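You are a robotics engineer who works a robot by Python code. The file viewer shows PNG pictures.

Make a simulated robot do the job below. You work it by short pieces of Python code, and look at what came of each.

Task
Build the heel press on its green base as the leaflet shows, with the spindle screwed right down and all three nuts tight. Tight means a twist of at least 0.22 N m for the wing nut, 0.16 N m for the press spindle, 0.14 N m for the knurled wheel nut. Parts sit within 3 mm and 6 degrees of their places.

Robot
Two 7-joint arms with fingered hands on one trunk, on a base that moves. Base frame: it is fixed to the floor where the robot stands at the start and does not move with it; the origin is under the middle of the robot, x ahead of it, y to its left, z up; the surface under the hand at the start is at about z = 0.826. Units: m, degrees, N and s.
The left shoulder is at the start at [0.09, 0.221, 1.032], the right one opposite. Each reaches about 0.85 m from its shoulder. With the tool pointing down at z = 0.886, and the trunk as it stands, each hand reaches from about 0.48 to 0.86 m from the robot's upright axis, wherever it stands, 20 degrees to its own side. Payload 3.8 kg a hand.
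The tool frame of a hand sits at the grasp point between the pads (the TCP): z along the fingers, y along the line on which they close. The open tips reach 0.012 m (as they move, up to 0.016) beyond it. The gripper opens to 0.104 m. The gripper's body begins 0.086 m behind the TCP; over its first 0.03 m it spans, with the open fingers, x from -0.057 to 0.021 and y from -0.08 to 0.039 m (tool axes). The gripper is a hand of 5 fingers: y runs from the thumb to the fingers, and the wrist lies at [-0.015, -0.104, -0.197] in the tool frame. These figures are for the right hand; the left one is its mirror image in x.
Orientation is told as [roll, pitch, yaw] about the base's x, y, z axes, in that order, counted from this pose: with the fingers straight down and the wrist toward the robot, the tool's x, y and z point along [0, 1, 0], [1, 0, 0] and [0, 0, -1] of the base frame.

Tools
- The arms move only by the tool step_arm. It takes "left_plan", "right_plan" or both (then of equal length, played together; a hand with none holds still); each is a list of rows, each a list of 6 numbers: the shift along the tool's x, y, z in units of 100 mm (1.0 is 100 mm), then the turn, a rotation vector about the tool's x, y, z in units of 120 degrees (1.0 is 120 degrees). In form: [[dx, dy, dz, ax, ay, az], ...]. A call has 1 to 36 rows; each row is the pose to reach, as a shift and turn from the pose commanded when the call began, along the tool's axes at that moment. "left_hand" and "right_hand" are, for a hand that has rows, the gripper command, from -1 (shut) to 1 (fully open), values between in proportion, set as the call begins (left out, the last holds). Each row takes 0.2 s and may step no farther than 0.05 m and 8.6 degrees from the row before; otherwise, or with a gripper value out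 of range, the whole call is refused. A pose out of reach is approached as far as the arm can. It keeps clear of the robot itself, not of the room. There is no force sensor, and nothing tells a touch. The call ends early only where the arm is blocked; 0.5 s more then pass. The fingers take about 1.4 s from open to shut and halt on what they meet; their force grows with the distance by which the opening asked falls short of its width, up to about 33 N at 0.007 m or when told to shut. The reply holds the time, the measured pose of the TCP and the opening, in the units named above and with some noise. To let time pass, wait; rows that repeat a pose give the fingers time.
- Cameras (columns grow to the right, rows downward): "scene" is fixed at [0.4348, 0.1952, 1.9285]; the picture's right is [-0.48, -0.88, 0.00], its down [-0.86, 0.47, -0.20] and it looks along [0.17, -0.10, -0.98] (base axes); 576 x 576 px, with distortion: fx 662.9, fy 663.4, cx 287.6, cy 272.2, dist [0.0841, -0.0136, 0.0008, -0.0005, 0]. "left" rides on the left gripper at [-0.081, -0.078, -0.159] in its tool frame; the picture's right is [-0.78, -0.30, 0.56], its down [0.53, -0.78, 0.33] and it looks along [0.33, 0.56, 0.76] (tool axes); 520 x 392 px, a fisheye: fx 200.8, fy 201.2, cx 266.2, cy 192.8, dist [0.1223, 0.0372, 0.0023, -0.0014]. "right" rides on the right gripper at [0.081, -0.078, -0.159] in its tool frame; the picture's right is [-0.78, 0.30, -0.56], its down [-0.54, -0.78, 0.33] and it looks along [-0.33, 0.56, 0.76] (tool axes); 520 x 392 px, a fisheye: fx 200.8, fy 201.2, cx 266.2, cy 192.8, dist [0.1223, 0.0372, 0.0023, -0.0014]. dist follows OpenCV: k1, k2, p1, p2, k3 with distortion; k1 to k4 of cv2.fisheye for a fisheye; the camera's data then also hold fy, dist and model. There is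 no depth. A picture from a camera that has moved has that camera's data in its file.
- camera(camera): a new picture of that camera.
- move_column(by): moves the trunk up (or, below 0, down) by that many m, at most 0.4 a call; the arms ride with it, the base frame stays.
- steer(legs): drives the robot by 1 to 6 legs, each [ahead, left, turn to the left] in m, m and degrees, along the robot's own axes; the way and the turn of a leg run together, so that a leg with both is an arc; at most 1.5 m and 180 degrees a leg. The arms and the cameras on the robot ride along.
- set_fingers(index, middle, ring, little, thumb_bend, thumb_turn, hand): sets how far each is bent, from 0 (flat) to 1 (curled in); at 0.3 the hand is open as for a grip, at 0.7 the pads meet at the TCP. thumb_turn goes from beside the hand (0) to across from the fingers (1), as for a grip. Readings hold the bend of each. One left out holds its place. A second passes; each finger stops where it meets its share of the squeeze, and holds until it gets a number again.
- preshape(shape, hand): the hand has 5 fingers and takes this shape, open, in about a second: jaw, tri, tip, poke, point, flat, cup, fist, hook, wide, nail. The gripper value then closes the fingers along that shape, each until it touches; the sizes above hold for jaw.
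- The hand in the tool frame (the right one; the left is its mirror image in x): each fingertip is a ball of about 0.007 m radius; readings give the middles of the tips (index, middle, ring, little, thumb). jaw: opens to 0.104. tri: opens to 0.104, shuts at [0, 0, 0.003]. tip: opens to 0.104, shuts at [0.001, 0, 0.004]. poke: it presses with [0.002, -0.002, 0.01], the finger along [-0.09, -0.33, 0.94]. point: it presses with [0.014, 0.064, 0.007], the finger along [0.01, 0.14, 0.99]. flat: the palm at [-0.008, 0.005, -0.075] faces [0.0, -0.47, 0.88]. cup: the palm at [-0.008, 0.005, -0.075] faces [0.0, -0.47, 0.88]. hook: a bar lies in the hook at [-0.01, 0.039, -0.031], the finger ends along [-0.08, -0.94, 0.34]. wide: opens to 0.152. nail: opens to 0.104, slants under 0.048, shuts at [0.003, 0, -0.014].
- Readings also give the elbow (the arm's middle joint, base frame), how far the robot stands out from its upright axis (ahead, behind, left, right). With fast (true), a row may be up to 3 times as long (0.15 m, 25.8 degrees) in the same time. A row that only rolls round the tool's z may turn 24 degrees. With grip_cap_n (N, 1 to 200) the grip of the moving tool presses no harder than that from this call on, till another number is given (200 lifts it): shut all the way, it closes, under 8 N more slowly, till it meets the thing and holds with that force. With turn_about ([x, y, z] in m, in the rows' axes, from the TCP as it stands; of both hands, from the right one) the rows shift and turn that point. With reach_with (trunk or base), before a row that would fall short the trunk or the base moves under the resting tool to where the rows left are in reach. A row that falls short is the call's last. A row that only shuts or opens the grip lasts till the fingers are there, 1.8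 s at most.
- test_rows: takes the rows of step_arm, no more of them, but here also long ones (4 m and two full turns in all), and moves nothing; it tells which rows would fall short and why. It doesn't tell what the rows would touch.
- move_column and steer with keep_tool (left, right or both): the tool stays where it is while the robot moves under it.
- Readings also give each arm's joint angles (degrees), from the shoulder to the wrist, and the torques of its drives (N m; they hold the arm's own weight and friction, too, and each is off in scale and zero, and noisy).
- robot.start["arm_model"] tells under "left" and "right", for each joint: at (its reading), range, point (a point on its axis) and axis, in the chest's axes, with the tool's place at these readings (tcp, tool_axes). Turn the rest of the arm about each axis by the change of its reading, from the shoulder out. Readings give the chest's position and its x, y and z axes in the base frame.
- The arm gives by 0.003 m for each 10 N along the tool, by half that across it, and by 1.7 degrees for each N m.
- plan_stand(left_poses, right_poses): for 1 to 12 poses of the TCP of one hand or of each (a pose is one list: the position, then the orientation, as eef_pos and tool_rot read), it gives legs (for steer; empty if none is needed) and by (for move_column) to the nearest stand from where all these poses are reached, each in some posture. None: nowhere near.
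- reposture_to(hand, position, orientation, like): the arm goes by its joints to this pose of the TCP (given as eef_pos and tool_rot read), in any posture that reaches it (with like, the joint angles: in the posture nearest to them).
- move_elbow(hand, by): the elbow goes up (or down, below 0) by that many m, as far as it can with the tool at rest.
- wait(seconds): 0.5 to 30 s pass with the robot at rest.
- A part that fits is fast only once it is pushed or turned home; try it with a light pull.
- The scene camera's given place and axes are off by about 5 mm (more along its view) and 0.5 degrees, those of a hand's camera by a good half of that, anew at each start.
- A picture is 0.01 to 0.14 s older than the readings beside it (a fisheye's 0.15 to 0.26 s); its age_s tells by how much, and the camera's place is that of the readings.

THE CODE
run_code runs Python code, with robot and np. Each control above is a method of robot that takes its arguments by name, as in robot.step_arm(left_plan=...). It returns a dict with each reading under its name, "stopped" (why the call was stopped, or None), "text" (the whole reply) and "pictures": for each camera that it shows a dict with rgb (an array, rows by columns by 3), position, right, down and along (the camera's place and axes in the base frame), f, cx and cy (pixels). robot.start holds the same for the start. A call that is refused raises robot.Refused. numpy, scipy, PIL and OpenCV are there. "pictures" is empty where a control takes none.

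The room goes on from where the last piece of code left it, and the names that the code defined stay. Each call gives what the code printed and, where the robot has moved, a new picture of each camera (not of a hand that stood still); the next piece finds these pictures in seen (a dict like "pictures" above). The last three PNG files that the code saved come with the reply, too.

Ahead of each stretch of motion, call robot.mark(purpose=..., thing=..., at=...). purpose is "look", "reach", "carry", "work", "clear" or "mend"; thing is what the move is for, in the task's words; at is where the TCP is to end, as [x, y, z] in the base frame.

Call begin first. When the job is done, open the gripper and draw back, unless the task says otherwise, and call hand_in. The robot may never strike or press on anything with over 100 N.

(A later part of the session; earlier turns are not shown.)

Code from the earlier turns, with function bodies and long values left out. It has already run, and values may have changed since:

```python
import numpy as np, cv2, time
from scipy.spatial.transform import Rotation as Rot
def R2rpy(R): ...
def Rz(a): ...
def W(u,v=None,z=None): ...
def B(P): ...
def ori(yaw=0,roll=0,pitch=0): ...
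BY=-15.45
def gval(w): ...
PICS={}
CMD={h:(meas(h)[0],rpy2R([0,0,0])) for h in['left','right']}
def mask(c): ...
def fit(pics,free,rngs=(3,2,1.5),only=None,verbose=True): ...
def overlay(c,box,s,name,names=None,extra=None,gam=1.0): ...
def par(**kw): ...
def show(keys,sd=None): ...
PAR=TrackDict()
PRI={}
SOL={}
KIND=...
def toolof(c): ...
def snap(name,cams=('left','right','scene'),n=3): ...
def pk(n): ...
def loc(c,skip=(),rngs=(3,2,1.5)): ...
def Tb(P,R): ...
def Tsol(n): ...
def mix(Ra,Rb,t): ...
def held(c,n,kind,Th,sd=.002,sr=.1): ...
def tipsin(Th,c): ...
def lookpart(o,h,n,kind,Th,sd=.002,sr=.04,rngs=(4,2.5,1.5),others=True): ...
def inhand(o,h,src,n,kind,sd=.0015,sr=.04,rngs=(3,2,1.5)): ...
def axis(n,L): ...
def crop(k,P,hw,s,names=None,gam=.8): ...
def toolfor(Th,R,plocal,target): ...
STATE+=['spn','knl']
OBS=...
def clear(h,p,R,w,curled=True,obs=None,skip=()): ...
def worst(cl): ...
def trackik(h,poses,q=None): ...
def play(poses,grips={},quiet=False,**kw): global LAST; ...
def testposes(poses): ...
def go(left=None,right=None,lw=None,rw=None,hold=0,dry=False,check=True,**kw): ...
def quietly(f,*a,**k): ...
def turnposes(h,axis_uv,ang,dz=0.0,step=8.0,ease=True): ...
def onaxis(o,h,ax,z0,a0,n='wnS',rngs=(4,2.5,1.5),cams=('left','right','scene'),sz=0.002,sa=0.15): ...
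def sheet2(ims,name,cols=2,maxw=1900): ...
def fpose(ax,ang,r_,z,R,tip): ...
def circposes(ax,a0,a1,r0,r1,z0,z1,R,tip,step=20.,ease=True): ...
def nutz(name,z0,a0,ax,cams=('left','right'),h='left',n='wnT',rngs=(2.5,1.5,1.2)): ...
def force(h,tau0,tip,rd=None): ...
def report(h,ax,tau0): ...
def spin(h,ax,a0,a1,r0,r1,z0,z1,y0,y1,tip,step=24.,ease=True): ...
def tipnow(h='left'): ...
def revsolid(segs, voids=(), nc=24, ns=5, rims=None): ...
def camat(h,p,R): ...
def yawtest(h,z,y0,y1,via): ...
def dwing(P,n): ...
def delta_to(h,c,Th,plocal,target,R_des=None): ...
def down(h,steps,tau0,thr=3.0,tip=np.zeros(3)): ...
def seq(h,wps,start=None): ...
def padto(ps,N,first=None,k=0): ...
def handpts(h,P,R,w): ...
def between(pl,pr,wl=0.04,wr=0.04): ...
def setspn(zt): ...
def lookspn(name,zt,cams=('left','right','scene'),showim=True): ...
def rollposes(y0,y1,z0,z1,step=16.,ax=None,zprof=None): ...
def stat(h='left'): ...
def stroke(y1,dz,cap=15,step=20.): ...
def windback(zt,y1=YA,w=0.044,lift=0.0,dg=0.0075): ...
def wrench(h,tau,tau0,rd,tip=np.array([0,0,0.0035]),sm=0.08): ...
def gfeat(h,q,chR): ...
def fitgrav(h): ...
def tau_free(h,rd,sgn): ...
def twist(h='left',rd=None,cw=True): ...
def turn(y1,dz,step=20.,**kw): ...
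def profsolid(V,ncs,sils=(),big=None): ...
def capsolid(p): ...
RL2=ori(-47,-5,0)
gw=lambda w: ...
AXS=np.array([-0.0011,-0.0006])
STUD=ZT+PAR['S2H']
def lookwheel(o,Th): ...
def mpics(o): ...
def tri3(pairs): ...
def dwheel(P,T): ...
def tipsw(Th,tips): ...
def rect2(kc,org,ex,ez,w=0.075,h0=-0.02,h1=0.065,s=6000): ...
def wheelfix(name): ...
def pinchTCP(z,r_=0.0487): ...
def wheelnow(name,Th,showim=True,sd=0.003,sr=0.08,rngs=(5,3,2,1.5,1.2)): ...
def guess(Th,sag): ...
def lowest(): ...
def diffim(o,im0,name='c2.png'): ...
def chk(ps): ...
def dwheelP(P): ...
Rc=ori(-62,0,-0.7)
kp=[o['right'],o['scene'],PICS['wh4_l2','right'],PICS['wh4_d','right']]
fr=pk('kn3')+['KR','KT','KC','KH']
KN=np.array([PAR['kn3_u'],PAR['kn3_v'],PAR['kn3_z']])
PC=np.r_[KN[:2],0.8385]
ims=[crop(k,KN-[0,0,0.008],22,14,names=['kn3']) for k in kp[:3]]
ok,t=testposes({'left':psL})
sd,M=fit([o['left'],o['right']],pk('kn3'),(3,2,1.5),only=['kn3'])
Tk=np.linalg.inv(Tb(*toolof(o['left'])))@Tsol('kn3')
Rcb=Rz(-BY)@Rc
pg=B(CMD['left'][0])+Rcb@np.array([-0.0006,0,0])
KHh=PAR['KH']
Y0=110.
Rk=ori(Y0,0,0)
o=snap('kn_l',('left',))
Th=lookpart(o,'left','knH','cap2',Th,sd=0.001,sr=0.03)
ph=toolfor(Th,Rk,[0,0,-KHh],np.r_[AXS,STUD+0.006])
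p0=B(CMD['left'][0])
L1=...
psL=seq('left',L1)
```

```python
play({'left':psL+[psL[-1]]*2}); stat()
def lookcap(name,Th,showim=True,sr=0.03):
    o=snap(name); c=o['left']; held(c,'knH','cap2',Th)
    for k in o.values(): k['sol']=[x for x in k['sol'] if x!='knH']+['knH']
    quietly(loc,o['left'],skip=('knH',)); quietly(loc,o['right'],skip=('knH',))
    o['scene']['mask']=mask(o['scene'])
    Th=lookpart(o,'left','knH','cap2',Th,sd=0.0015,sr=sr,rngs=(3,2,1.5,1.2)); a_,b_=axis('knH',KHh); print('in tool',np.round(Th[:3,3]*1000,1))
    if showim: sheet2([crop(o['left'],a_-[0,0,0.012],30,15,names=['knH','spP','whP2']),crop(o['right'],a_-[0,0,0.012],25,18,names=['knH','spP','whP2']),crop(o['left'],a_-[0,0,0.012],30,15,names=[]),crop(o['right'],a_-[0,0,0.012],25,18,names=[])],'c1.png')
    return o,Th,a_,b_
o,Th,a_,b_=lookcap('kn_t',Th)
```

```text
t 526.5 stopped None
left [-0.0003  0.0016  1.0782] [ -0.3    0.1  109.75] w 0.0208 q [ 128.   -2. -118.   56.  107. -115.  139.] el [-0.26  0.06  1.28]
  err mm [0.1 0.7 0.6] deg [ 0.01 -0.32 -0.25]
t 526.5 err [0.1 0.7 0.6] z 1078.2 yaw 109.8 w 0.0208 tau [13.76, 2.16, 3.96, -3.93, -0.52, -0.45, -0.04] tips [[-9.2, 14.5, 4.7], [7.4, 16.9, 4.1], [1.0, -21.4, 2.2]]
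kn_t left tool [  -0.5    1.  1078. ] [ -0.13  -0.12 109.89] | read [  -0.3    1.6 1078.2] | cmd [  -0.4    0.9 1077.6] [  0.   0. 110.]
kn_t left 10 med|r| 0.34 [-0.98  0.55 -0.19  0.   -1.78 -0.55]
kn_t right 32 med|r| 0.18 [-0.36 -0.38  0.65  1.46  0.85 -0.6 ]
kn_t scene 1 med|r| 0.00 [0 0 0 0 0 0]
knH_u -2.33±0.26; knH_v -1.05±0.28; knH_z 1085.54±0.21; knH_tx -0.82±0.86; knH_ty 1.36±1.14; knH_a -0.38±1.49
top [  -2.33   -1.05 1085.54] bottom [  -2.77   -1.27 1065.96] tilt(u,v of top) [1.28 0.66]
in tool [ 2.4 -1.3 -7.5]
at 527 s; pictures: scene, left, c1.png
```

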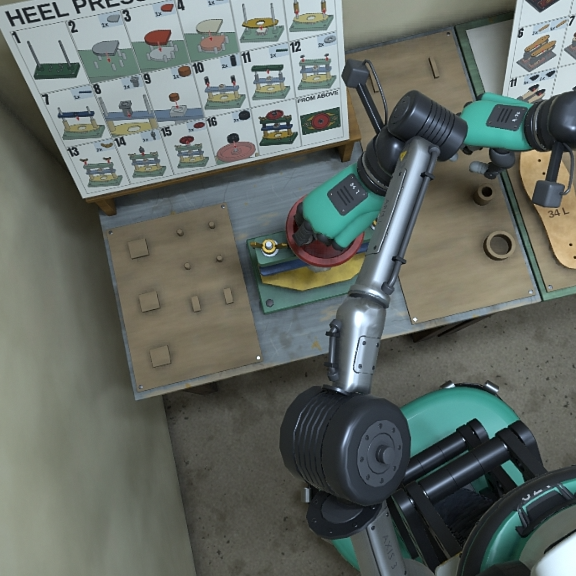

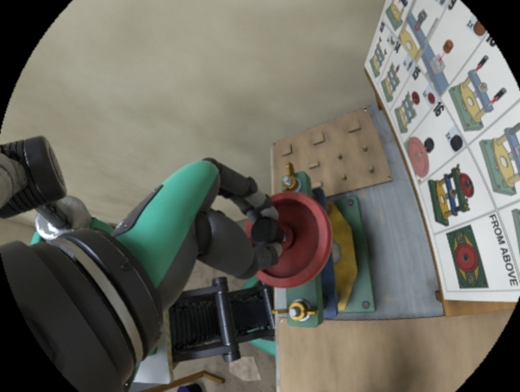

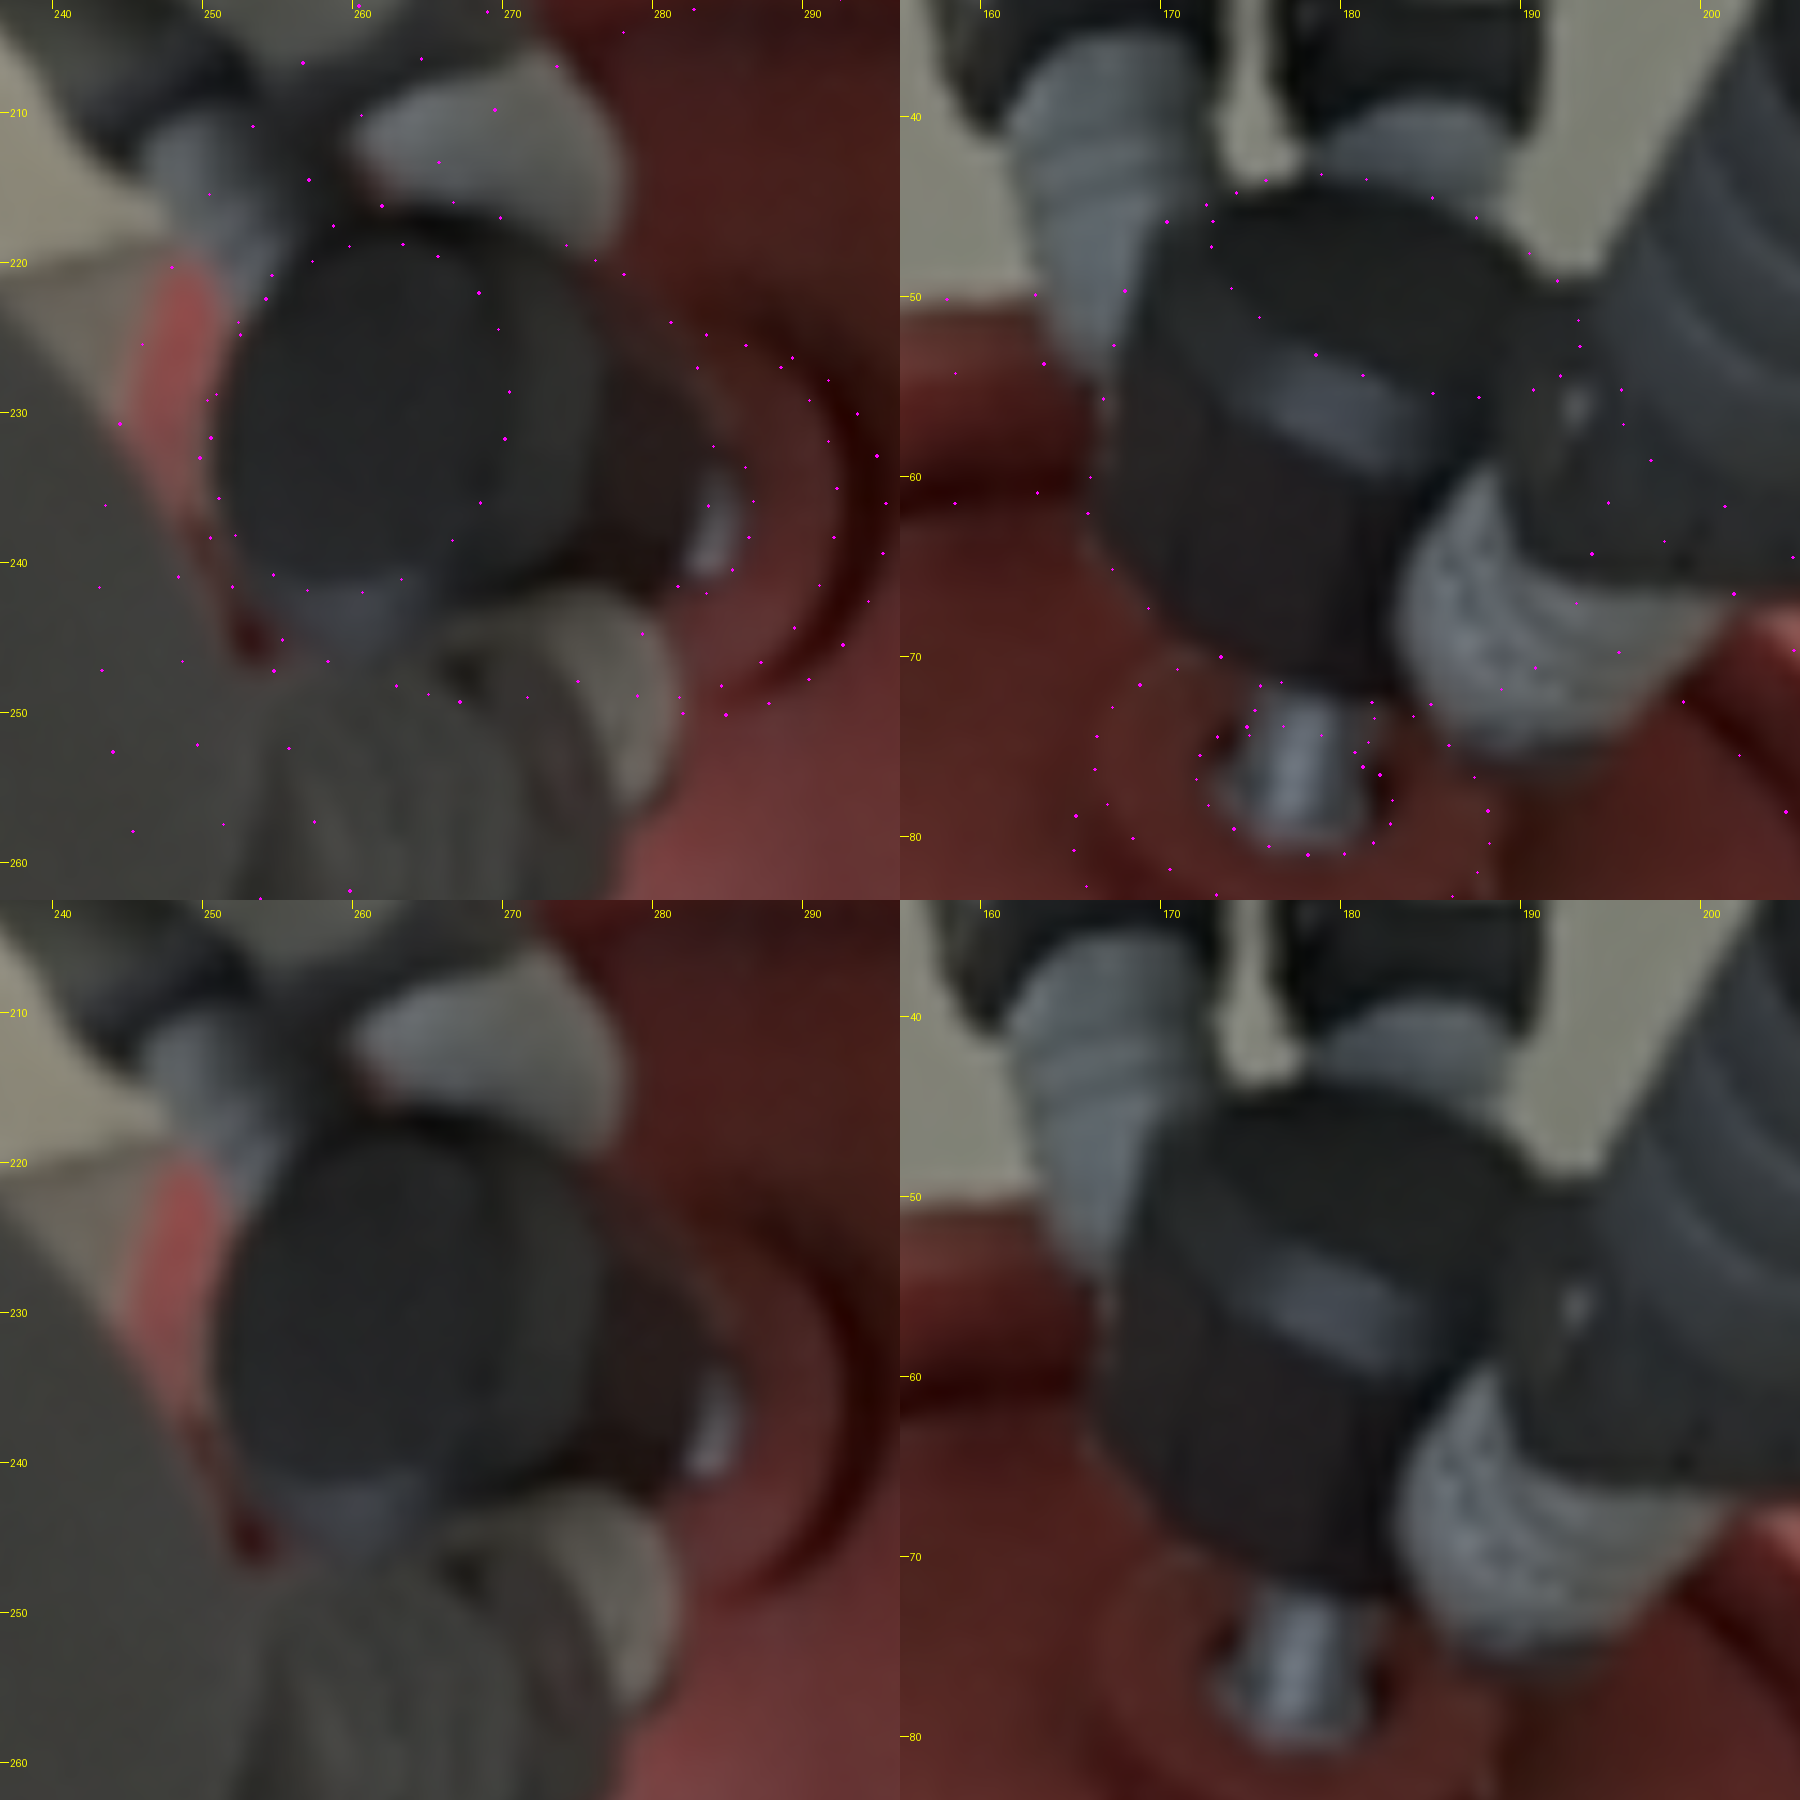

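```python
def jointcap(sets,Th,sr=0.03):
    R0=Th[:3,:3].copy(); par(kt_x=(Th[0,3],.002),kt_y=(Th[1,3],.002),kt_z=(Th[2,3],.002),kt_tx=(0.,sr),kt_ty=(0.,sr),kt_a=(0.,.1))
    def TT(p):
        T=np.eye(4); T[:3,3]=[p['kt_x'],p['kt_y'],p['kt_z']]; T[:3,:3]=Rot.from_rotvec([p['kt_tx'],p['kt_ty'],p['kt_a']]).as_matrix()@R0; return T
    pics=[]
    for i,(cl,others) in enumerate(sets):
        Tt=Tb(*toolof(cl)); n='kj%d'%i
        SOL[n]=(lambda Tt:lambda p:(lambda T:dict(o=T[:3,3],R=T[:3,:3],**KIND['cap2'](p)))(Tt@TT(p)))(Tt)
        for c in [cl]+others:
            q=dict(c); q['sol']=[n]; q.pop('sm',None); pics.append(q)
    fr=['kt_x','kt_y','kt_z','kt_tx','kt_ty','kt_a']
    sd,M=fit(pics,fr,(2,1.5,1.2,1.2)); show(fr,sd); return TT(PAR),pics
def gam(c,g=0.5):
    q=dict(c); q['rgb']=(255*(np.clip(c['rgb'].astype(float),0,255)/255)**g).astype(c['rgb'].dtype); q.pop('sm',None); return q
def redonly(c):
    q=dict(c); a=c['rgb'].astype(float); v=np.clip(30+4*(a[...,0]-0.5*(a[...,1]+a[...,2])),0,255); q['rgb']=np.dstack([v,v,v]).astype(c['rgb'].dtype); q.pop('sm',None); return q
sets=[(PICS['kn_g','left'],[]),(PICS['kn_l','left'],[]),(o['left'],[o['right']])]
Th2,pj=jointcap(sets,Th)
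T=Tb(*toolof(o['left']))@Th2; print('top',np.round(T[:3,3]*1000,2),'bottom',np.round((T@[0,0,-KHh,1])[:3]*1000,2),'tilt',np.round(np.degrees(T[:2,2]),2))
sets=[(gam(PICS['kn_g','left']),[]),(gam(PICS['kn_l','left']),[]),(gam(o['left']),[gam(o['right'])])]
Th3,pj=jointcap(sets,Th)
T=Tb(*toolof(o['left']))@Th3; print('top',np.round(T[:3,3]*1000,2),'bottom',np.round((T@[0,0,-KHh,1])[:3]*1000,2),'tilt',np.round(np.degrees(T[:2,2]),2))
sheet2([overlay(pj[1],(240,205,295,260),16,None,['kj1']),overlay(pj[2],(240,205,295,260),16,None,['kj2']),overlay(pj[3],(156,35,206,85),18,None,['kj2'])],'c1.png')
```

```text
kn_g left 17 med|r| 0.24 [ 0.28 -0.01  0.19  0.21  0.34 -0.23]
kn_l left 16 med|r| 0.21 [ 0.59  0.42 -0.11 -0.37  0.48 -0.71]
kn_t left 12 med|r| 0.40 [-0.98  0.55 -0.19  0.   -1.78 -0.55]
kn_t right 29 med|r| 0.29 [-0.36 -0.38  0.65  1.46  0.85 -0.6 ]
kt_x 1.83±0.19; kt_y -1.23±0.25; kt_z -7.23±0.18; kt_tx -0.09±0.94; kt_ty 0.57±0.89; kt_a 3.01±2.07
top [  -1.81   -0.83 1085.25] bottom [  -2.46   -1.06 1065.68] tilt [1.89 0.68]
kn_g left 17 med|r| 0.19 [ 0.28 -0.01  0.19  0.21  0.34 -0.23]
kn_l left 16 med|r| 0.12 [ 0.59  0.42 -0.11 -0.37  0.48 -0.71]
kn_t left 17 med|r| 0.49 [-0.98  0.55 -0.19  0.   -1.78 -0.55]
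kn_t right 35 med|r| 0.27 [-0.36 -0.38  0.65  1.46  0.85 -0.6 ]
kt_x 1.85±0.14; kt_y -1.10±0.20; kt_z -7.10±0.16; kt_tx -0.14±0.81; kt_ty 1.27±0.70; kt_a 4.09±1.74
top [  -1.88   -0.72 1085.12] bottom [  -2.76   -1.   1065.56] tilt [2.58 0.82]
at 527 s; pictures: c1.png
```

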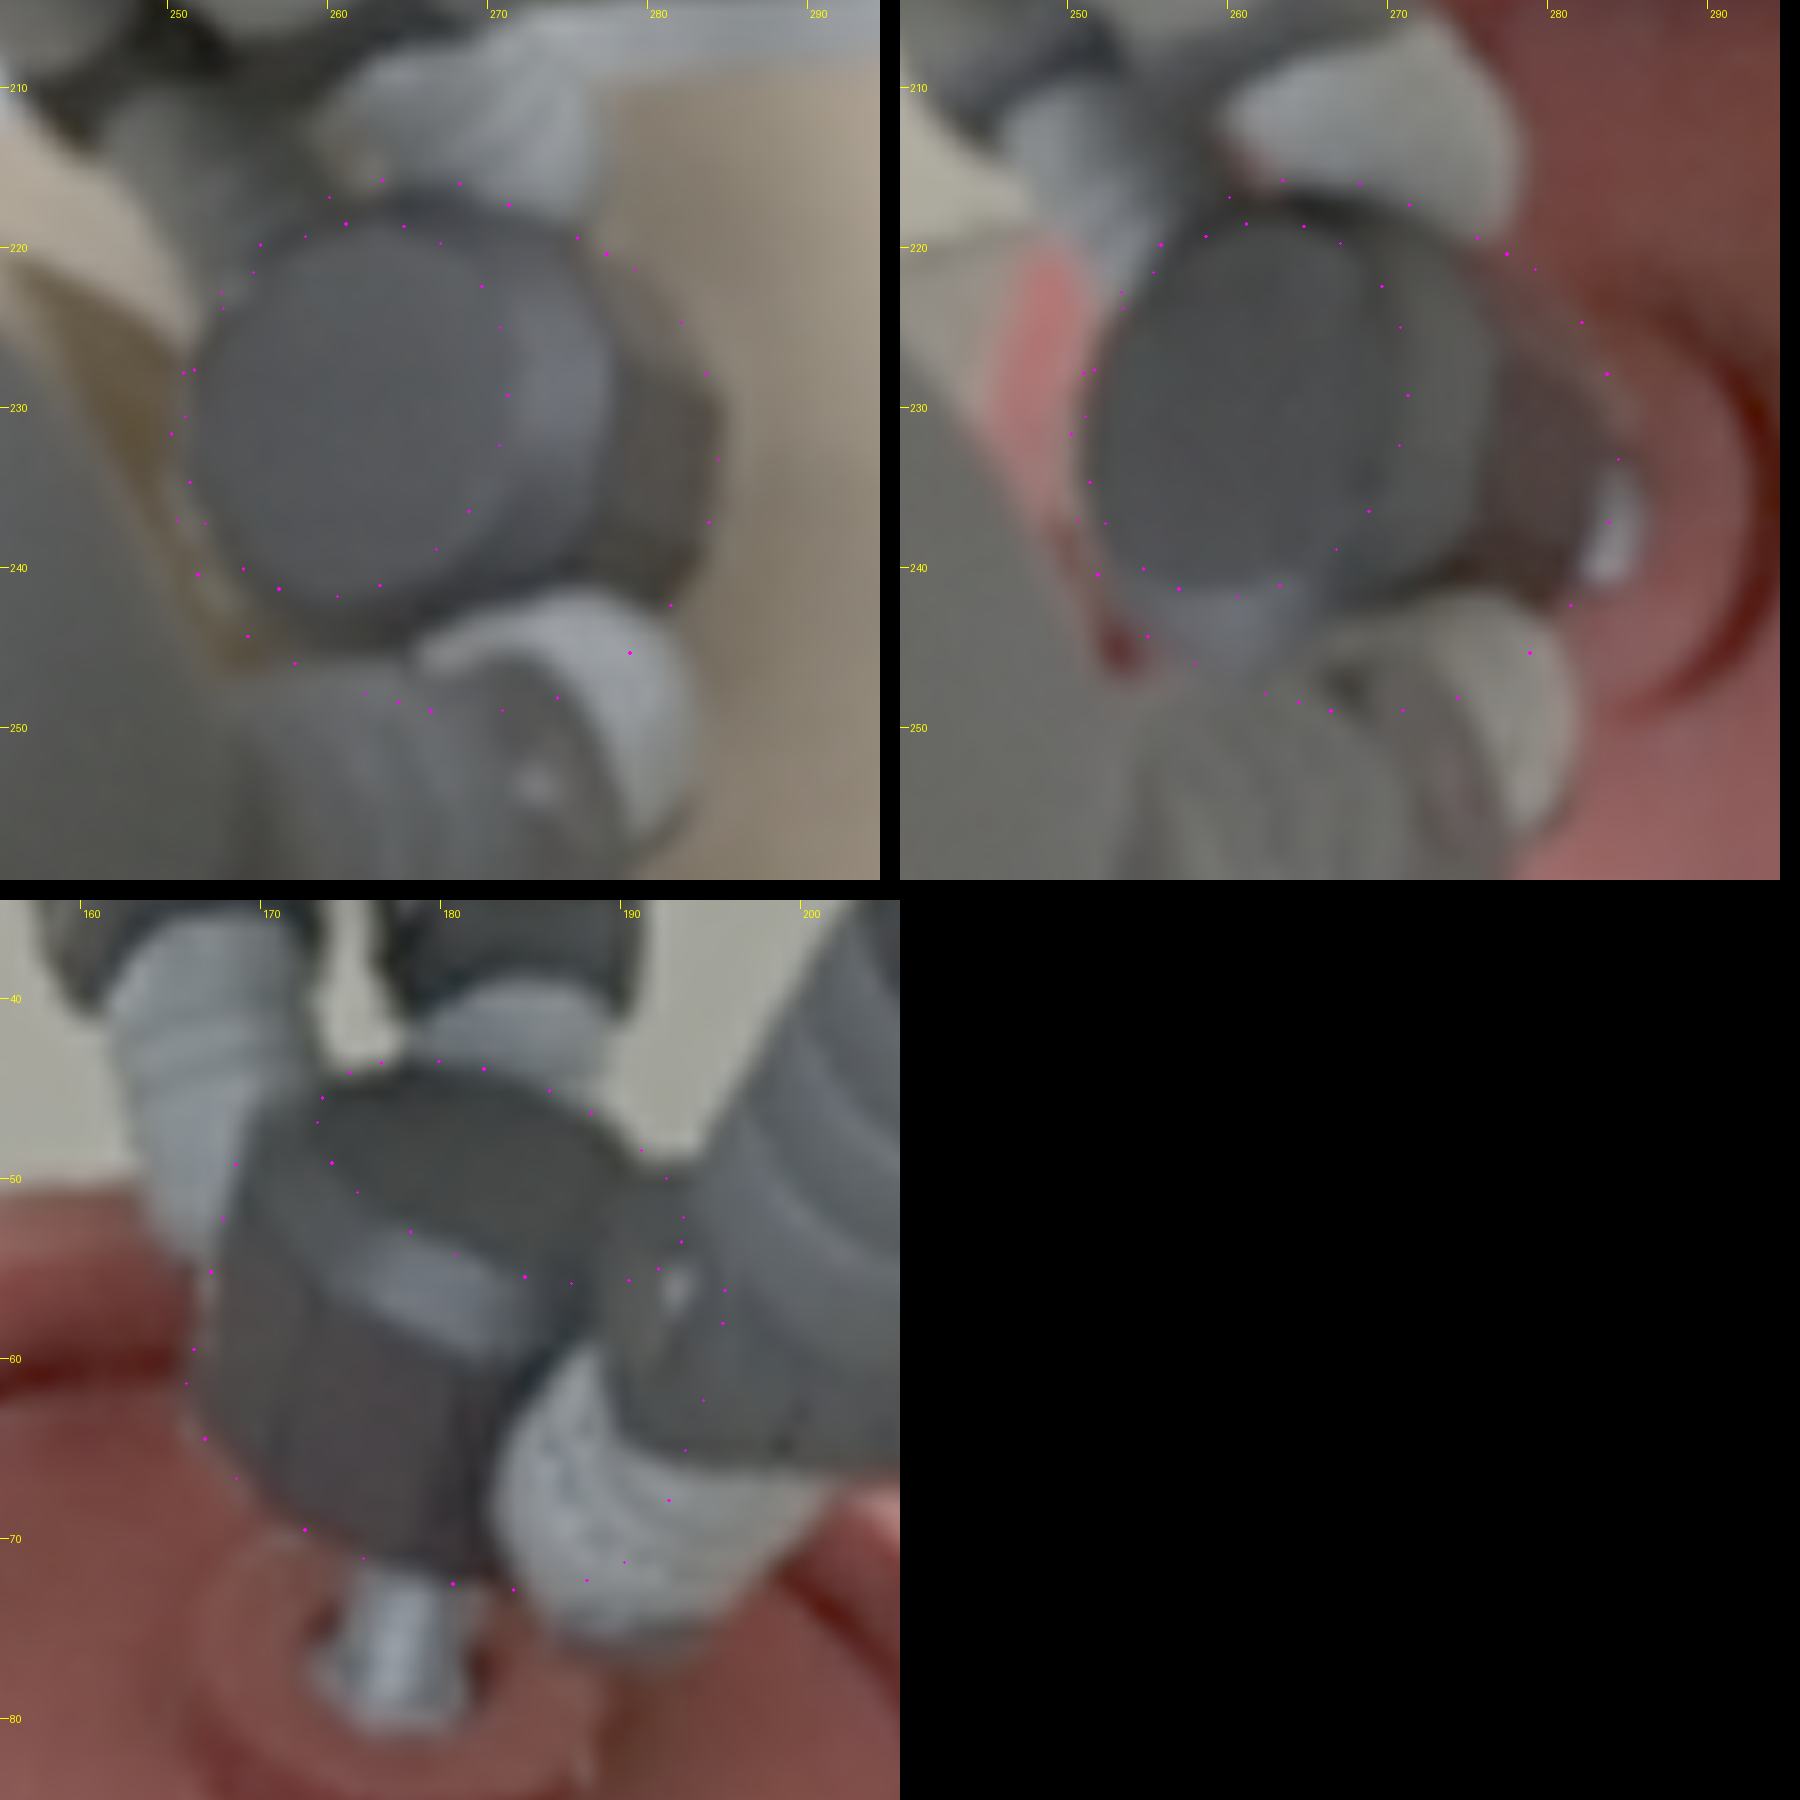

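```python
import inspect
o,Thn,a_,b_=lookcap('kn_u',Th2)
print(np.round(a_*1000,1),np.round(b_*1000,1),KHh,STUD,AXS)
for T_ in (Th,Th2,Th3,Thn):
    Pv,Rv=toolof(o['left']); Tt=Tb(Pv,Rv); T=Tt@T_
    print(np.round(T[:3,3]*1000,1),np.round((T[:3,3]-T[:3,2]*KHh)*1000,1),np.round(np.degrees(T[:2,2]),1))
p,R=delta_to('left',o['left'],Th2,[0,0,-KHh],np.r_[AXS,STUD+0.002],R_des=toolof(o['left'])[1]); print(np.round(p*1000,1),R2rpy(R))
stat()
```

```text
kn_u left tool [  -0.5    1.  1078.1] [ -0.14  -0.12 109.89] | read [  -0.3    1.6 1078.2] | cmd [  -0.4    0.9 1077.6] [  0.   0. 110.]
kn_u left 11 med|r| 0.33 [-0.99  0.54 -0.23  0.04 -1.79 -0.6 ]
kn_u right 30 med|r| 0.18 [-0.41 -0.35  0.66  1.52  0.93 -0.52]
kn_u scene 1 med|r| 0.00 [0 0 0 0 0 0]
knH_u -2.15±0.25; knH_v -1.02±0.28; knH_z 1085.45±0.21; knH_tx -0.05±0.88; knH_ty 0.23±1.13; knH_a -0.16±1.44
top [  -2.15   -1.02 1085.45] bottom [  -2.87   -1.27 1065.89] tilt(u,v of top) [2.12 0.72]
in tool [ 2.2 -1.3 -7.4]
[  -2.1   -1.  1085.5] [  -2.9   -1.3 1065.9] 0.019583437411774568 1.0575287449219037 [-0.0011 -0.0006]
[  -2.3   -1.  1085.6] [  -2.7   -1.3 1066. ] [1.3 0.7]
[  -1.8   -0.8 1085.3] [  -2.4   -1.1 1065.7] [1.9 0.7]
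[  -1.9   -0.7 1085.2] [  -2.7   -1.  1065.6] [2.6 0.8]
[  -2.1   -1.  1085.5] [  -2.9   -1.3 1065.9] [2.1 0.7]
[   1.     1.4 1071.4] [ 0.    0.   94.55]
t 526.5 err [0.1 0.7 0.6] z 1078.2 yaw 109.8 w 0.0208 tau [13.76, 2.16, 3.96, -3.93, -0.52, -0.45, -0.04] tips [[-9.2, 14.5, 4.7], [7.4, 16.9, 4.1], [1.0, -21.4, 2.2]]
at 527 s; pictures: c1.png
```

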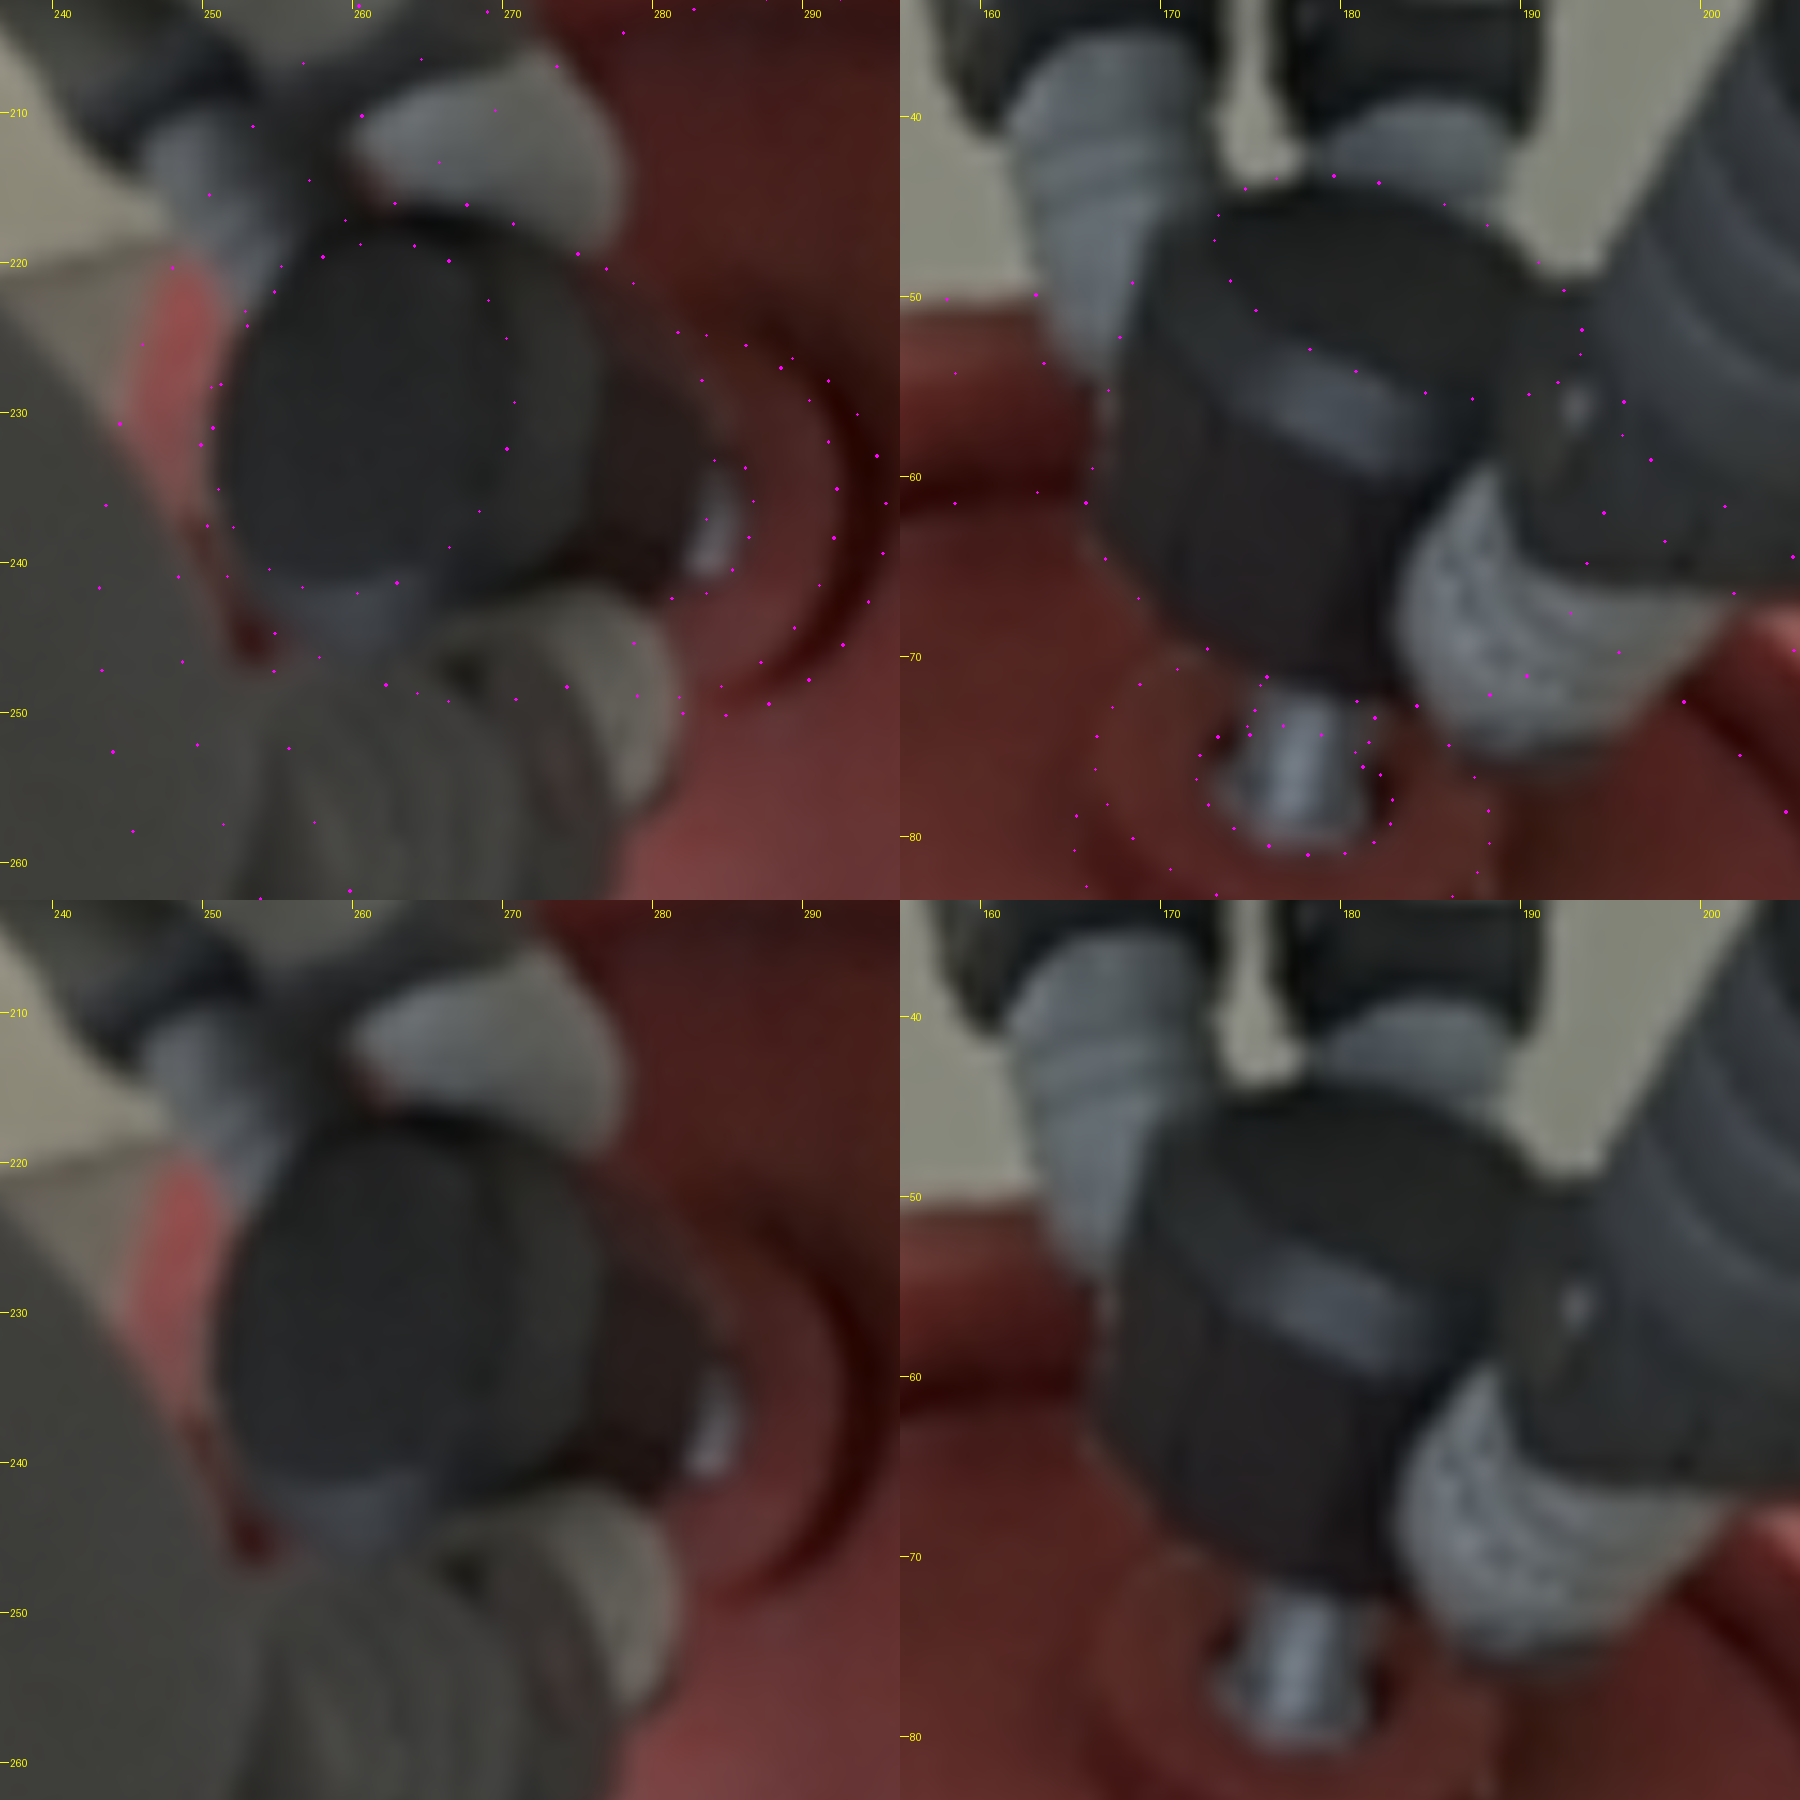

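```python
pT=np.array([0.0011,0.0014,1.0710])
robot.mark(purpose='carry',thing='knurled wheel nut',at=list(W(pT-[0,0,0.006])))
P0,R0=CMD['left']
ps=[(W(np.r_[pT[:2],1.0745]),R0),(W(pT),R0),(W(pT),R0)]
play({'left':ps},quiet=True); stat()
tau0=np.array(LAST['left_joint torques'])
o,Thn,a_,b_=lookcap('kn_v',Th2)
```

```text
t 527.9 err [ 0.1 -0.3 -0.2] z 1070.8 yaw 110.2 w 0.0197 tau [13.84, 1.34, 4.23, -4.44, -0.48, -0.58, -0.07] tips [[-9.2, 14.5, 4.7], [7.4, 16.9, 4.1], [-0.5, -20.9, 3.4]]
kn_v left tool [   0.7    1.8 1070.8] [ -0.1   -0.11 110.35] | read [   1.2    1.1 1070.8] | cmd [   1.1    1.4 1071. ] [  0.   0. 110.]
kn_v left 11 med|r| 0.47 [ 0.37  0.48  0.36  0.85 -1.84 -1.43]
kn_v right 32 med|r| 0.22 [-0.24 -0.13  0.77  2.24  0.38 -1.04]
kn_v scene 1 med|r| 0.00 [0 0 0 0 0 0]
knH_u -0.99±0.27; knH_v -0.11±0.30; knH_z 1077.62±0.22; knH_tx 0.21±0.89; knH_ty -1.31±1.13; knH_a -0.22±1.42
top [  -0.99   -0.11 1077.62] bottom [  -1.19   -0.28 1058.04] tilt(u,v of top) [0.6 0.5]
in tool [ 2.2 -1.2 -6.8]
at 528 s; pictures: scene, left, c1.png
```

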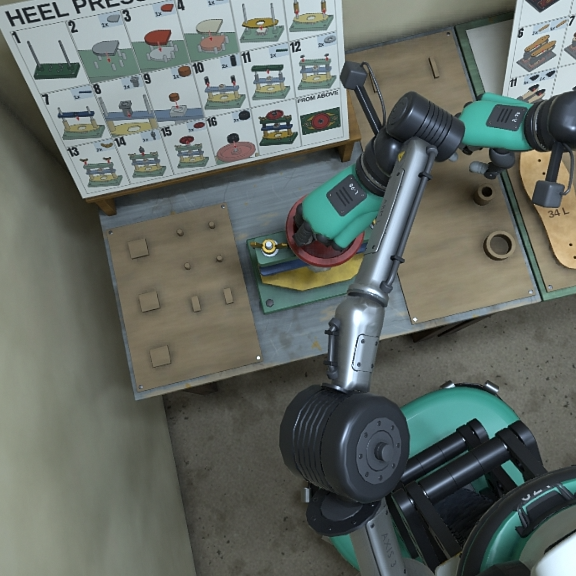

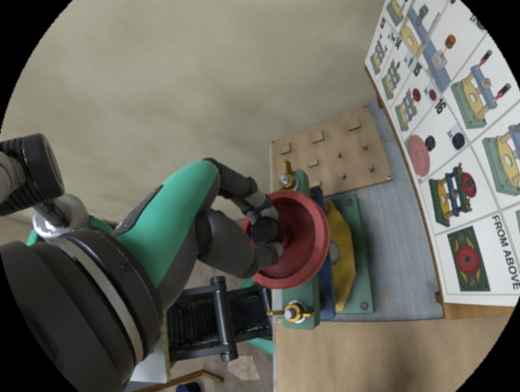

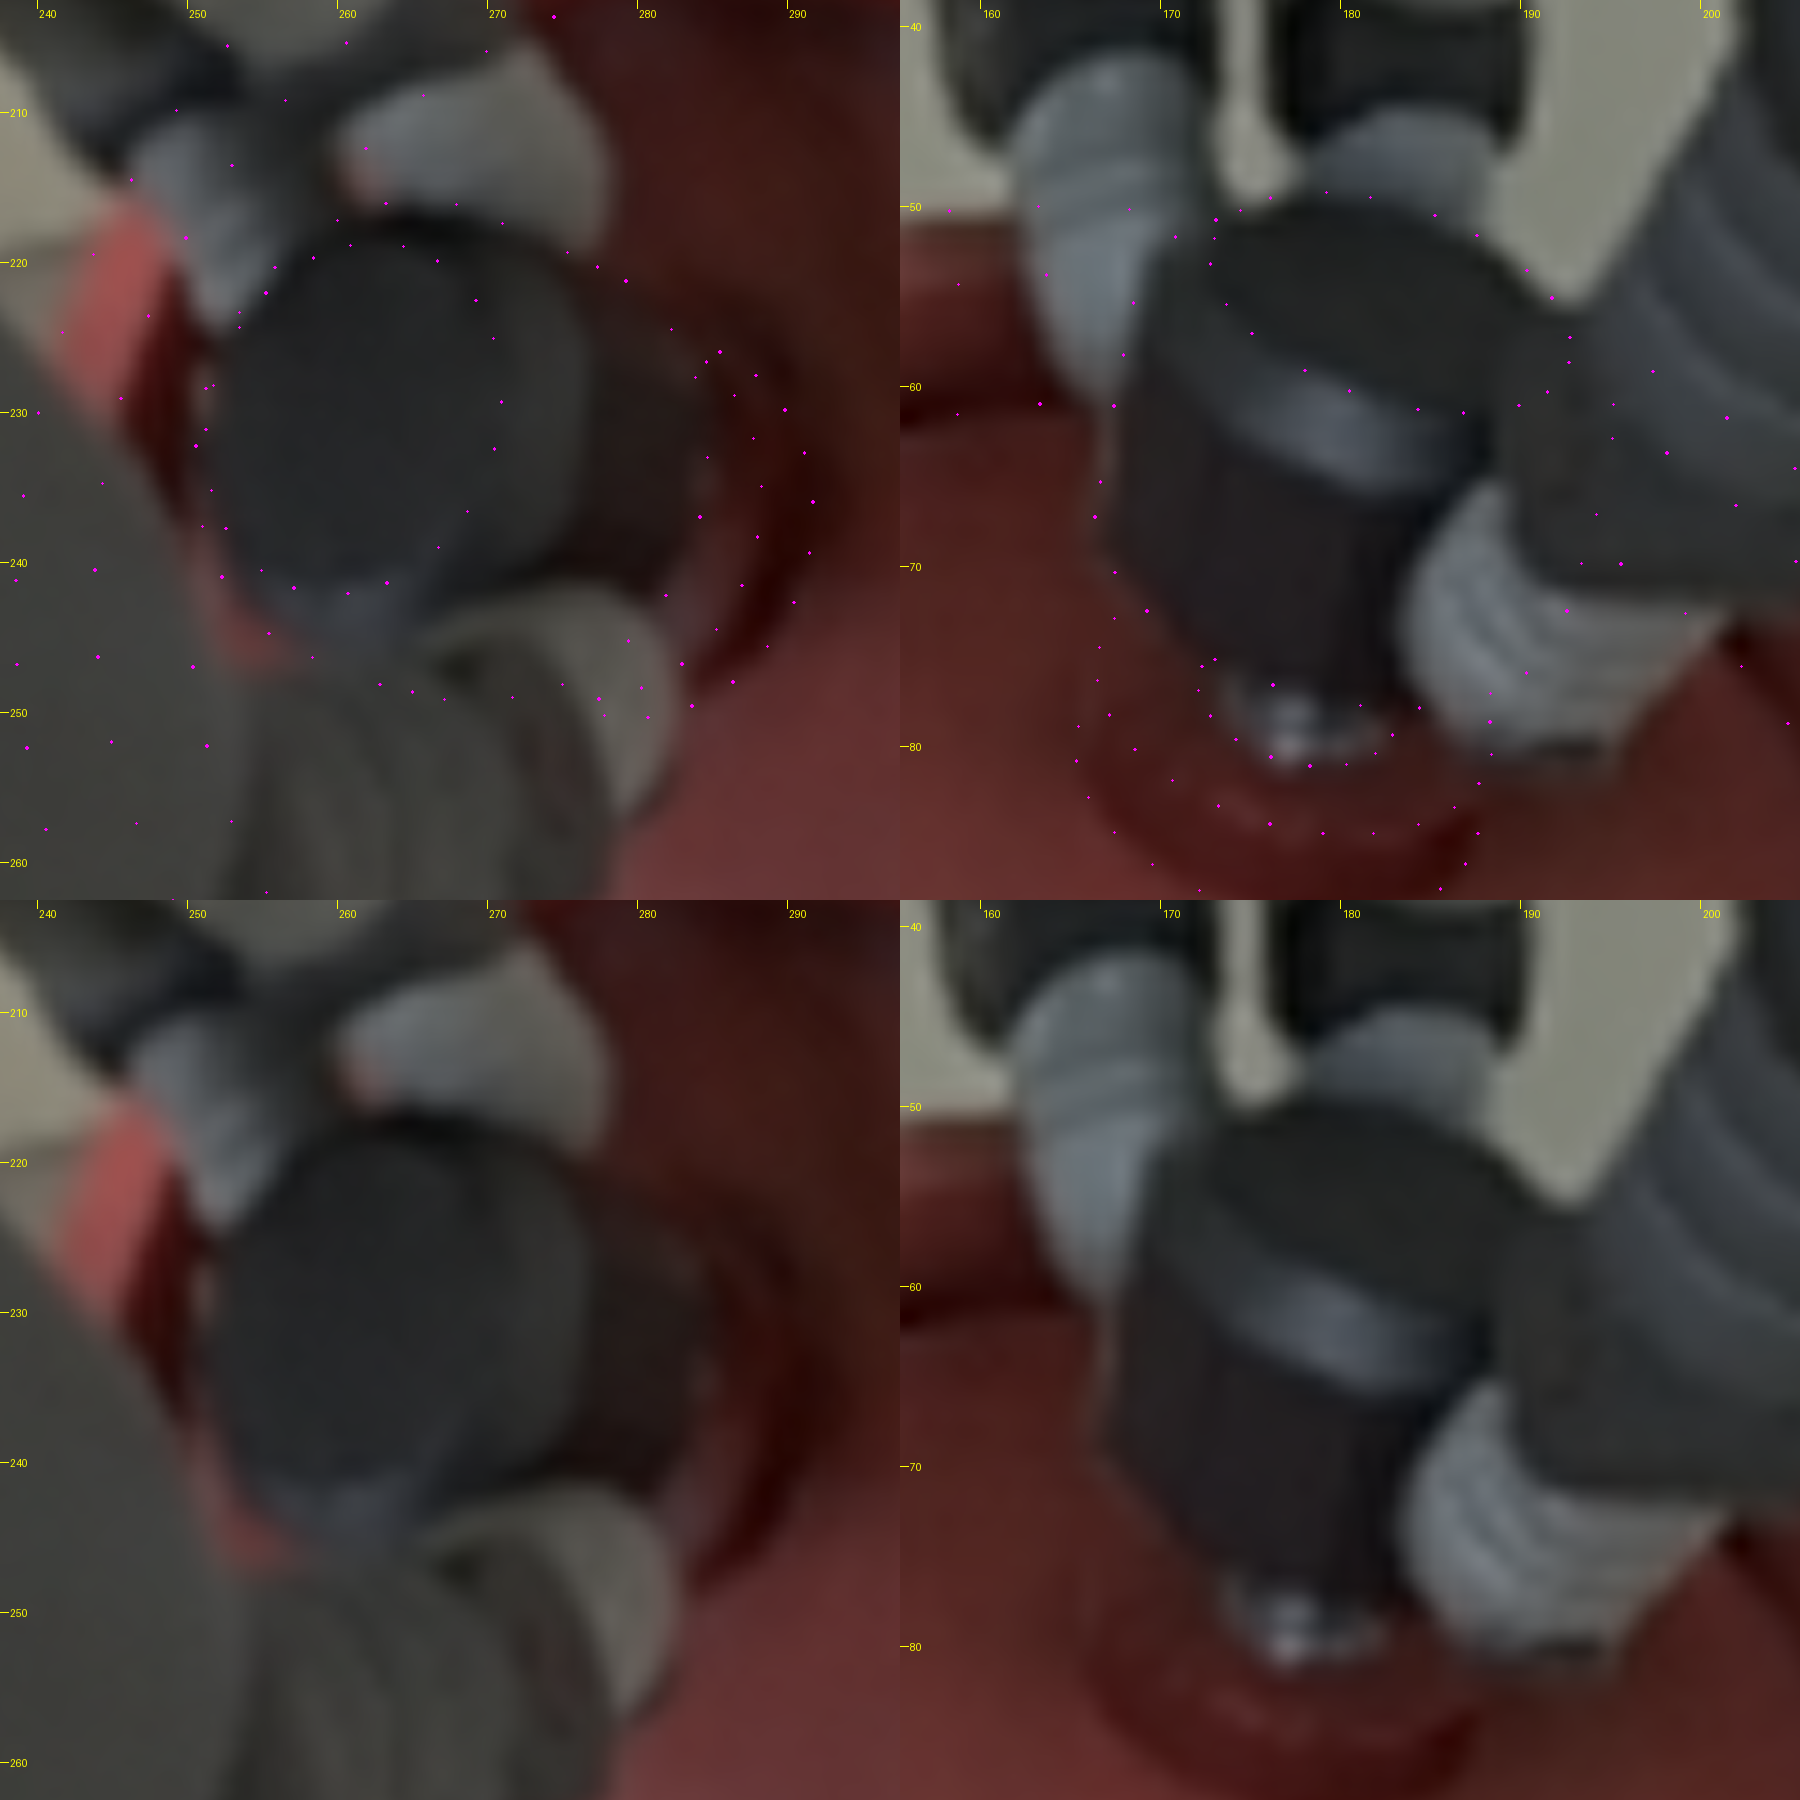

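```python
Th=Thn
r=down('left',[0.004,0.002,0.002,0.0015],tau0,thr=3.0); print(r); stat()
o,Thn,a_,b_=lookcap('kn_w',Th)
```

```text
cmd z 1067.0 err [ 0.1 -0.1  1.2] F [0.5 0.3 0.1] dtau [ 0.41  0.74 -0.03  0.34 -0.03  0.1   0.02] tips z [4.7 4.1 3.4]
cmd z 1065.0 err [-0.5  0.1  0.6] F [0.5 0.1 0.2] dtau [ 0.7   0.6  -0.06  0.66  0.02  0.11  0.05] tips z [4.4 3.1 2.4]
cmd z 1063.0 err [ 0.3 -0.8  0.8] F [ 0.3  0.1 -2.8] dtau [-1.02 -0.05 -0.59  0.28  0.04  0.32 -0.1 ] tips z [3.2 2.6 2.4]
cmd z 1061.5 err [ 0.5 -0.9  1.9] F [-0.2 -0.1 -4.6] dtau [-1.96  0.06 -0.61  1.09  0.4   0.37 -0.08] tips z [3.2 2.6 2.3]
True
t 530.3 err [ 0.5 -0.9  1.9] z 1063.4 yaw 110.4 w 0.0216 tau [11.88, 1.4, 3.62, -3.35, -0.08, -0.21, -0.15] tips [[-9.6, 12.9, 3.2], [9.1, 16.9, 2.6], [-0.4, -19.9, 2.3]]
kn_w left tool [   1.1    1.4 1064. ] [ -0.25  -0.28 110.43] | read [   1.6    0.5 1063.4] | cmd [   1.1    1.4 1061.5] [  0.   0. 110.]
kn_w left 7 med|r| 0.21 [ 0.43  0.6   0.86  1.01 -1.72 -0.76]
kn_w right 32 med|r| 0.14 [-0.21 -0.3   0.71  1.86  0.36 -0.56]
kn_w scene 1 med|r| 0.00 [0 0 0 0 0 0]
knH_u -1.30±0.21; knH_v -1.00±0.25; knH_z 1072.22±0.22; knH_tx 0.30±0.91; knH_ty -0.87±1.15; knH_a 0.63±1.49
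top [  -1.3    -1.   1072.22] bottom [  -1.18   -1.   1052.64] tilt(u,v of top) [-0.35 -0.  ]
in tool [ 3.  -1.4 -8.3]
at 530 s; pictures: scene, left, c1.png
```

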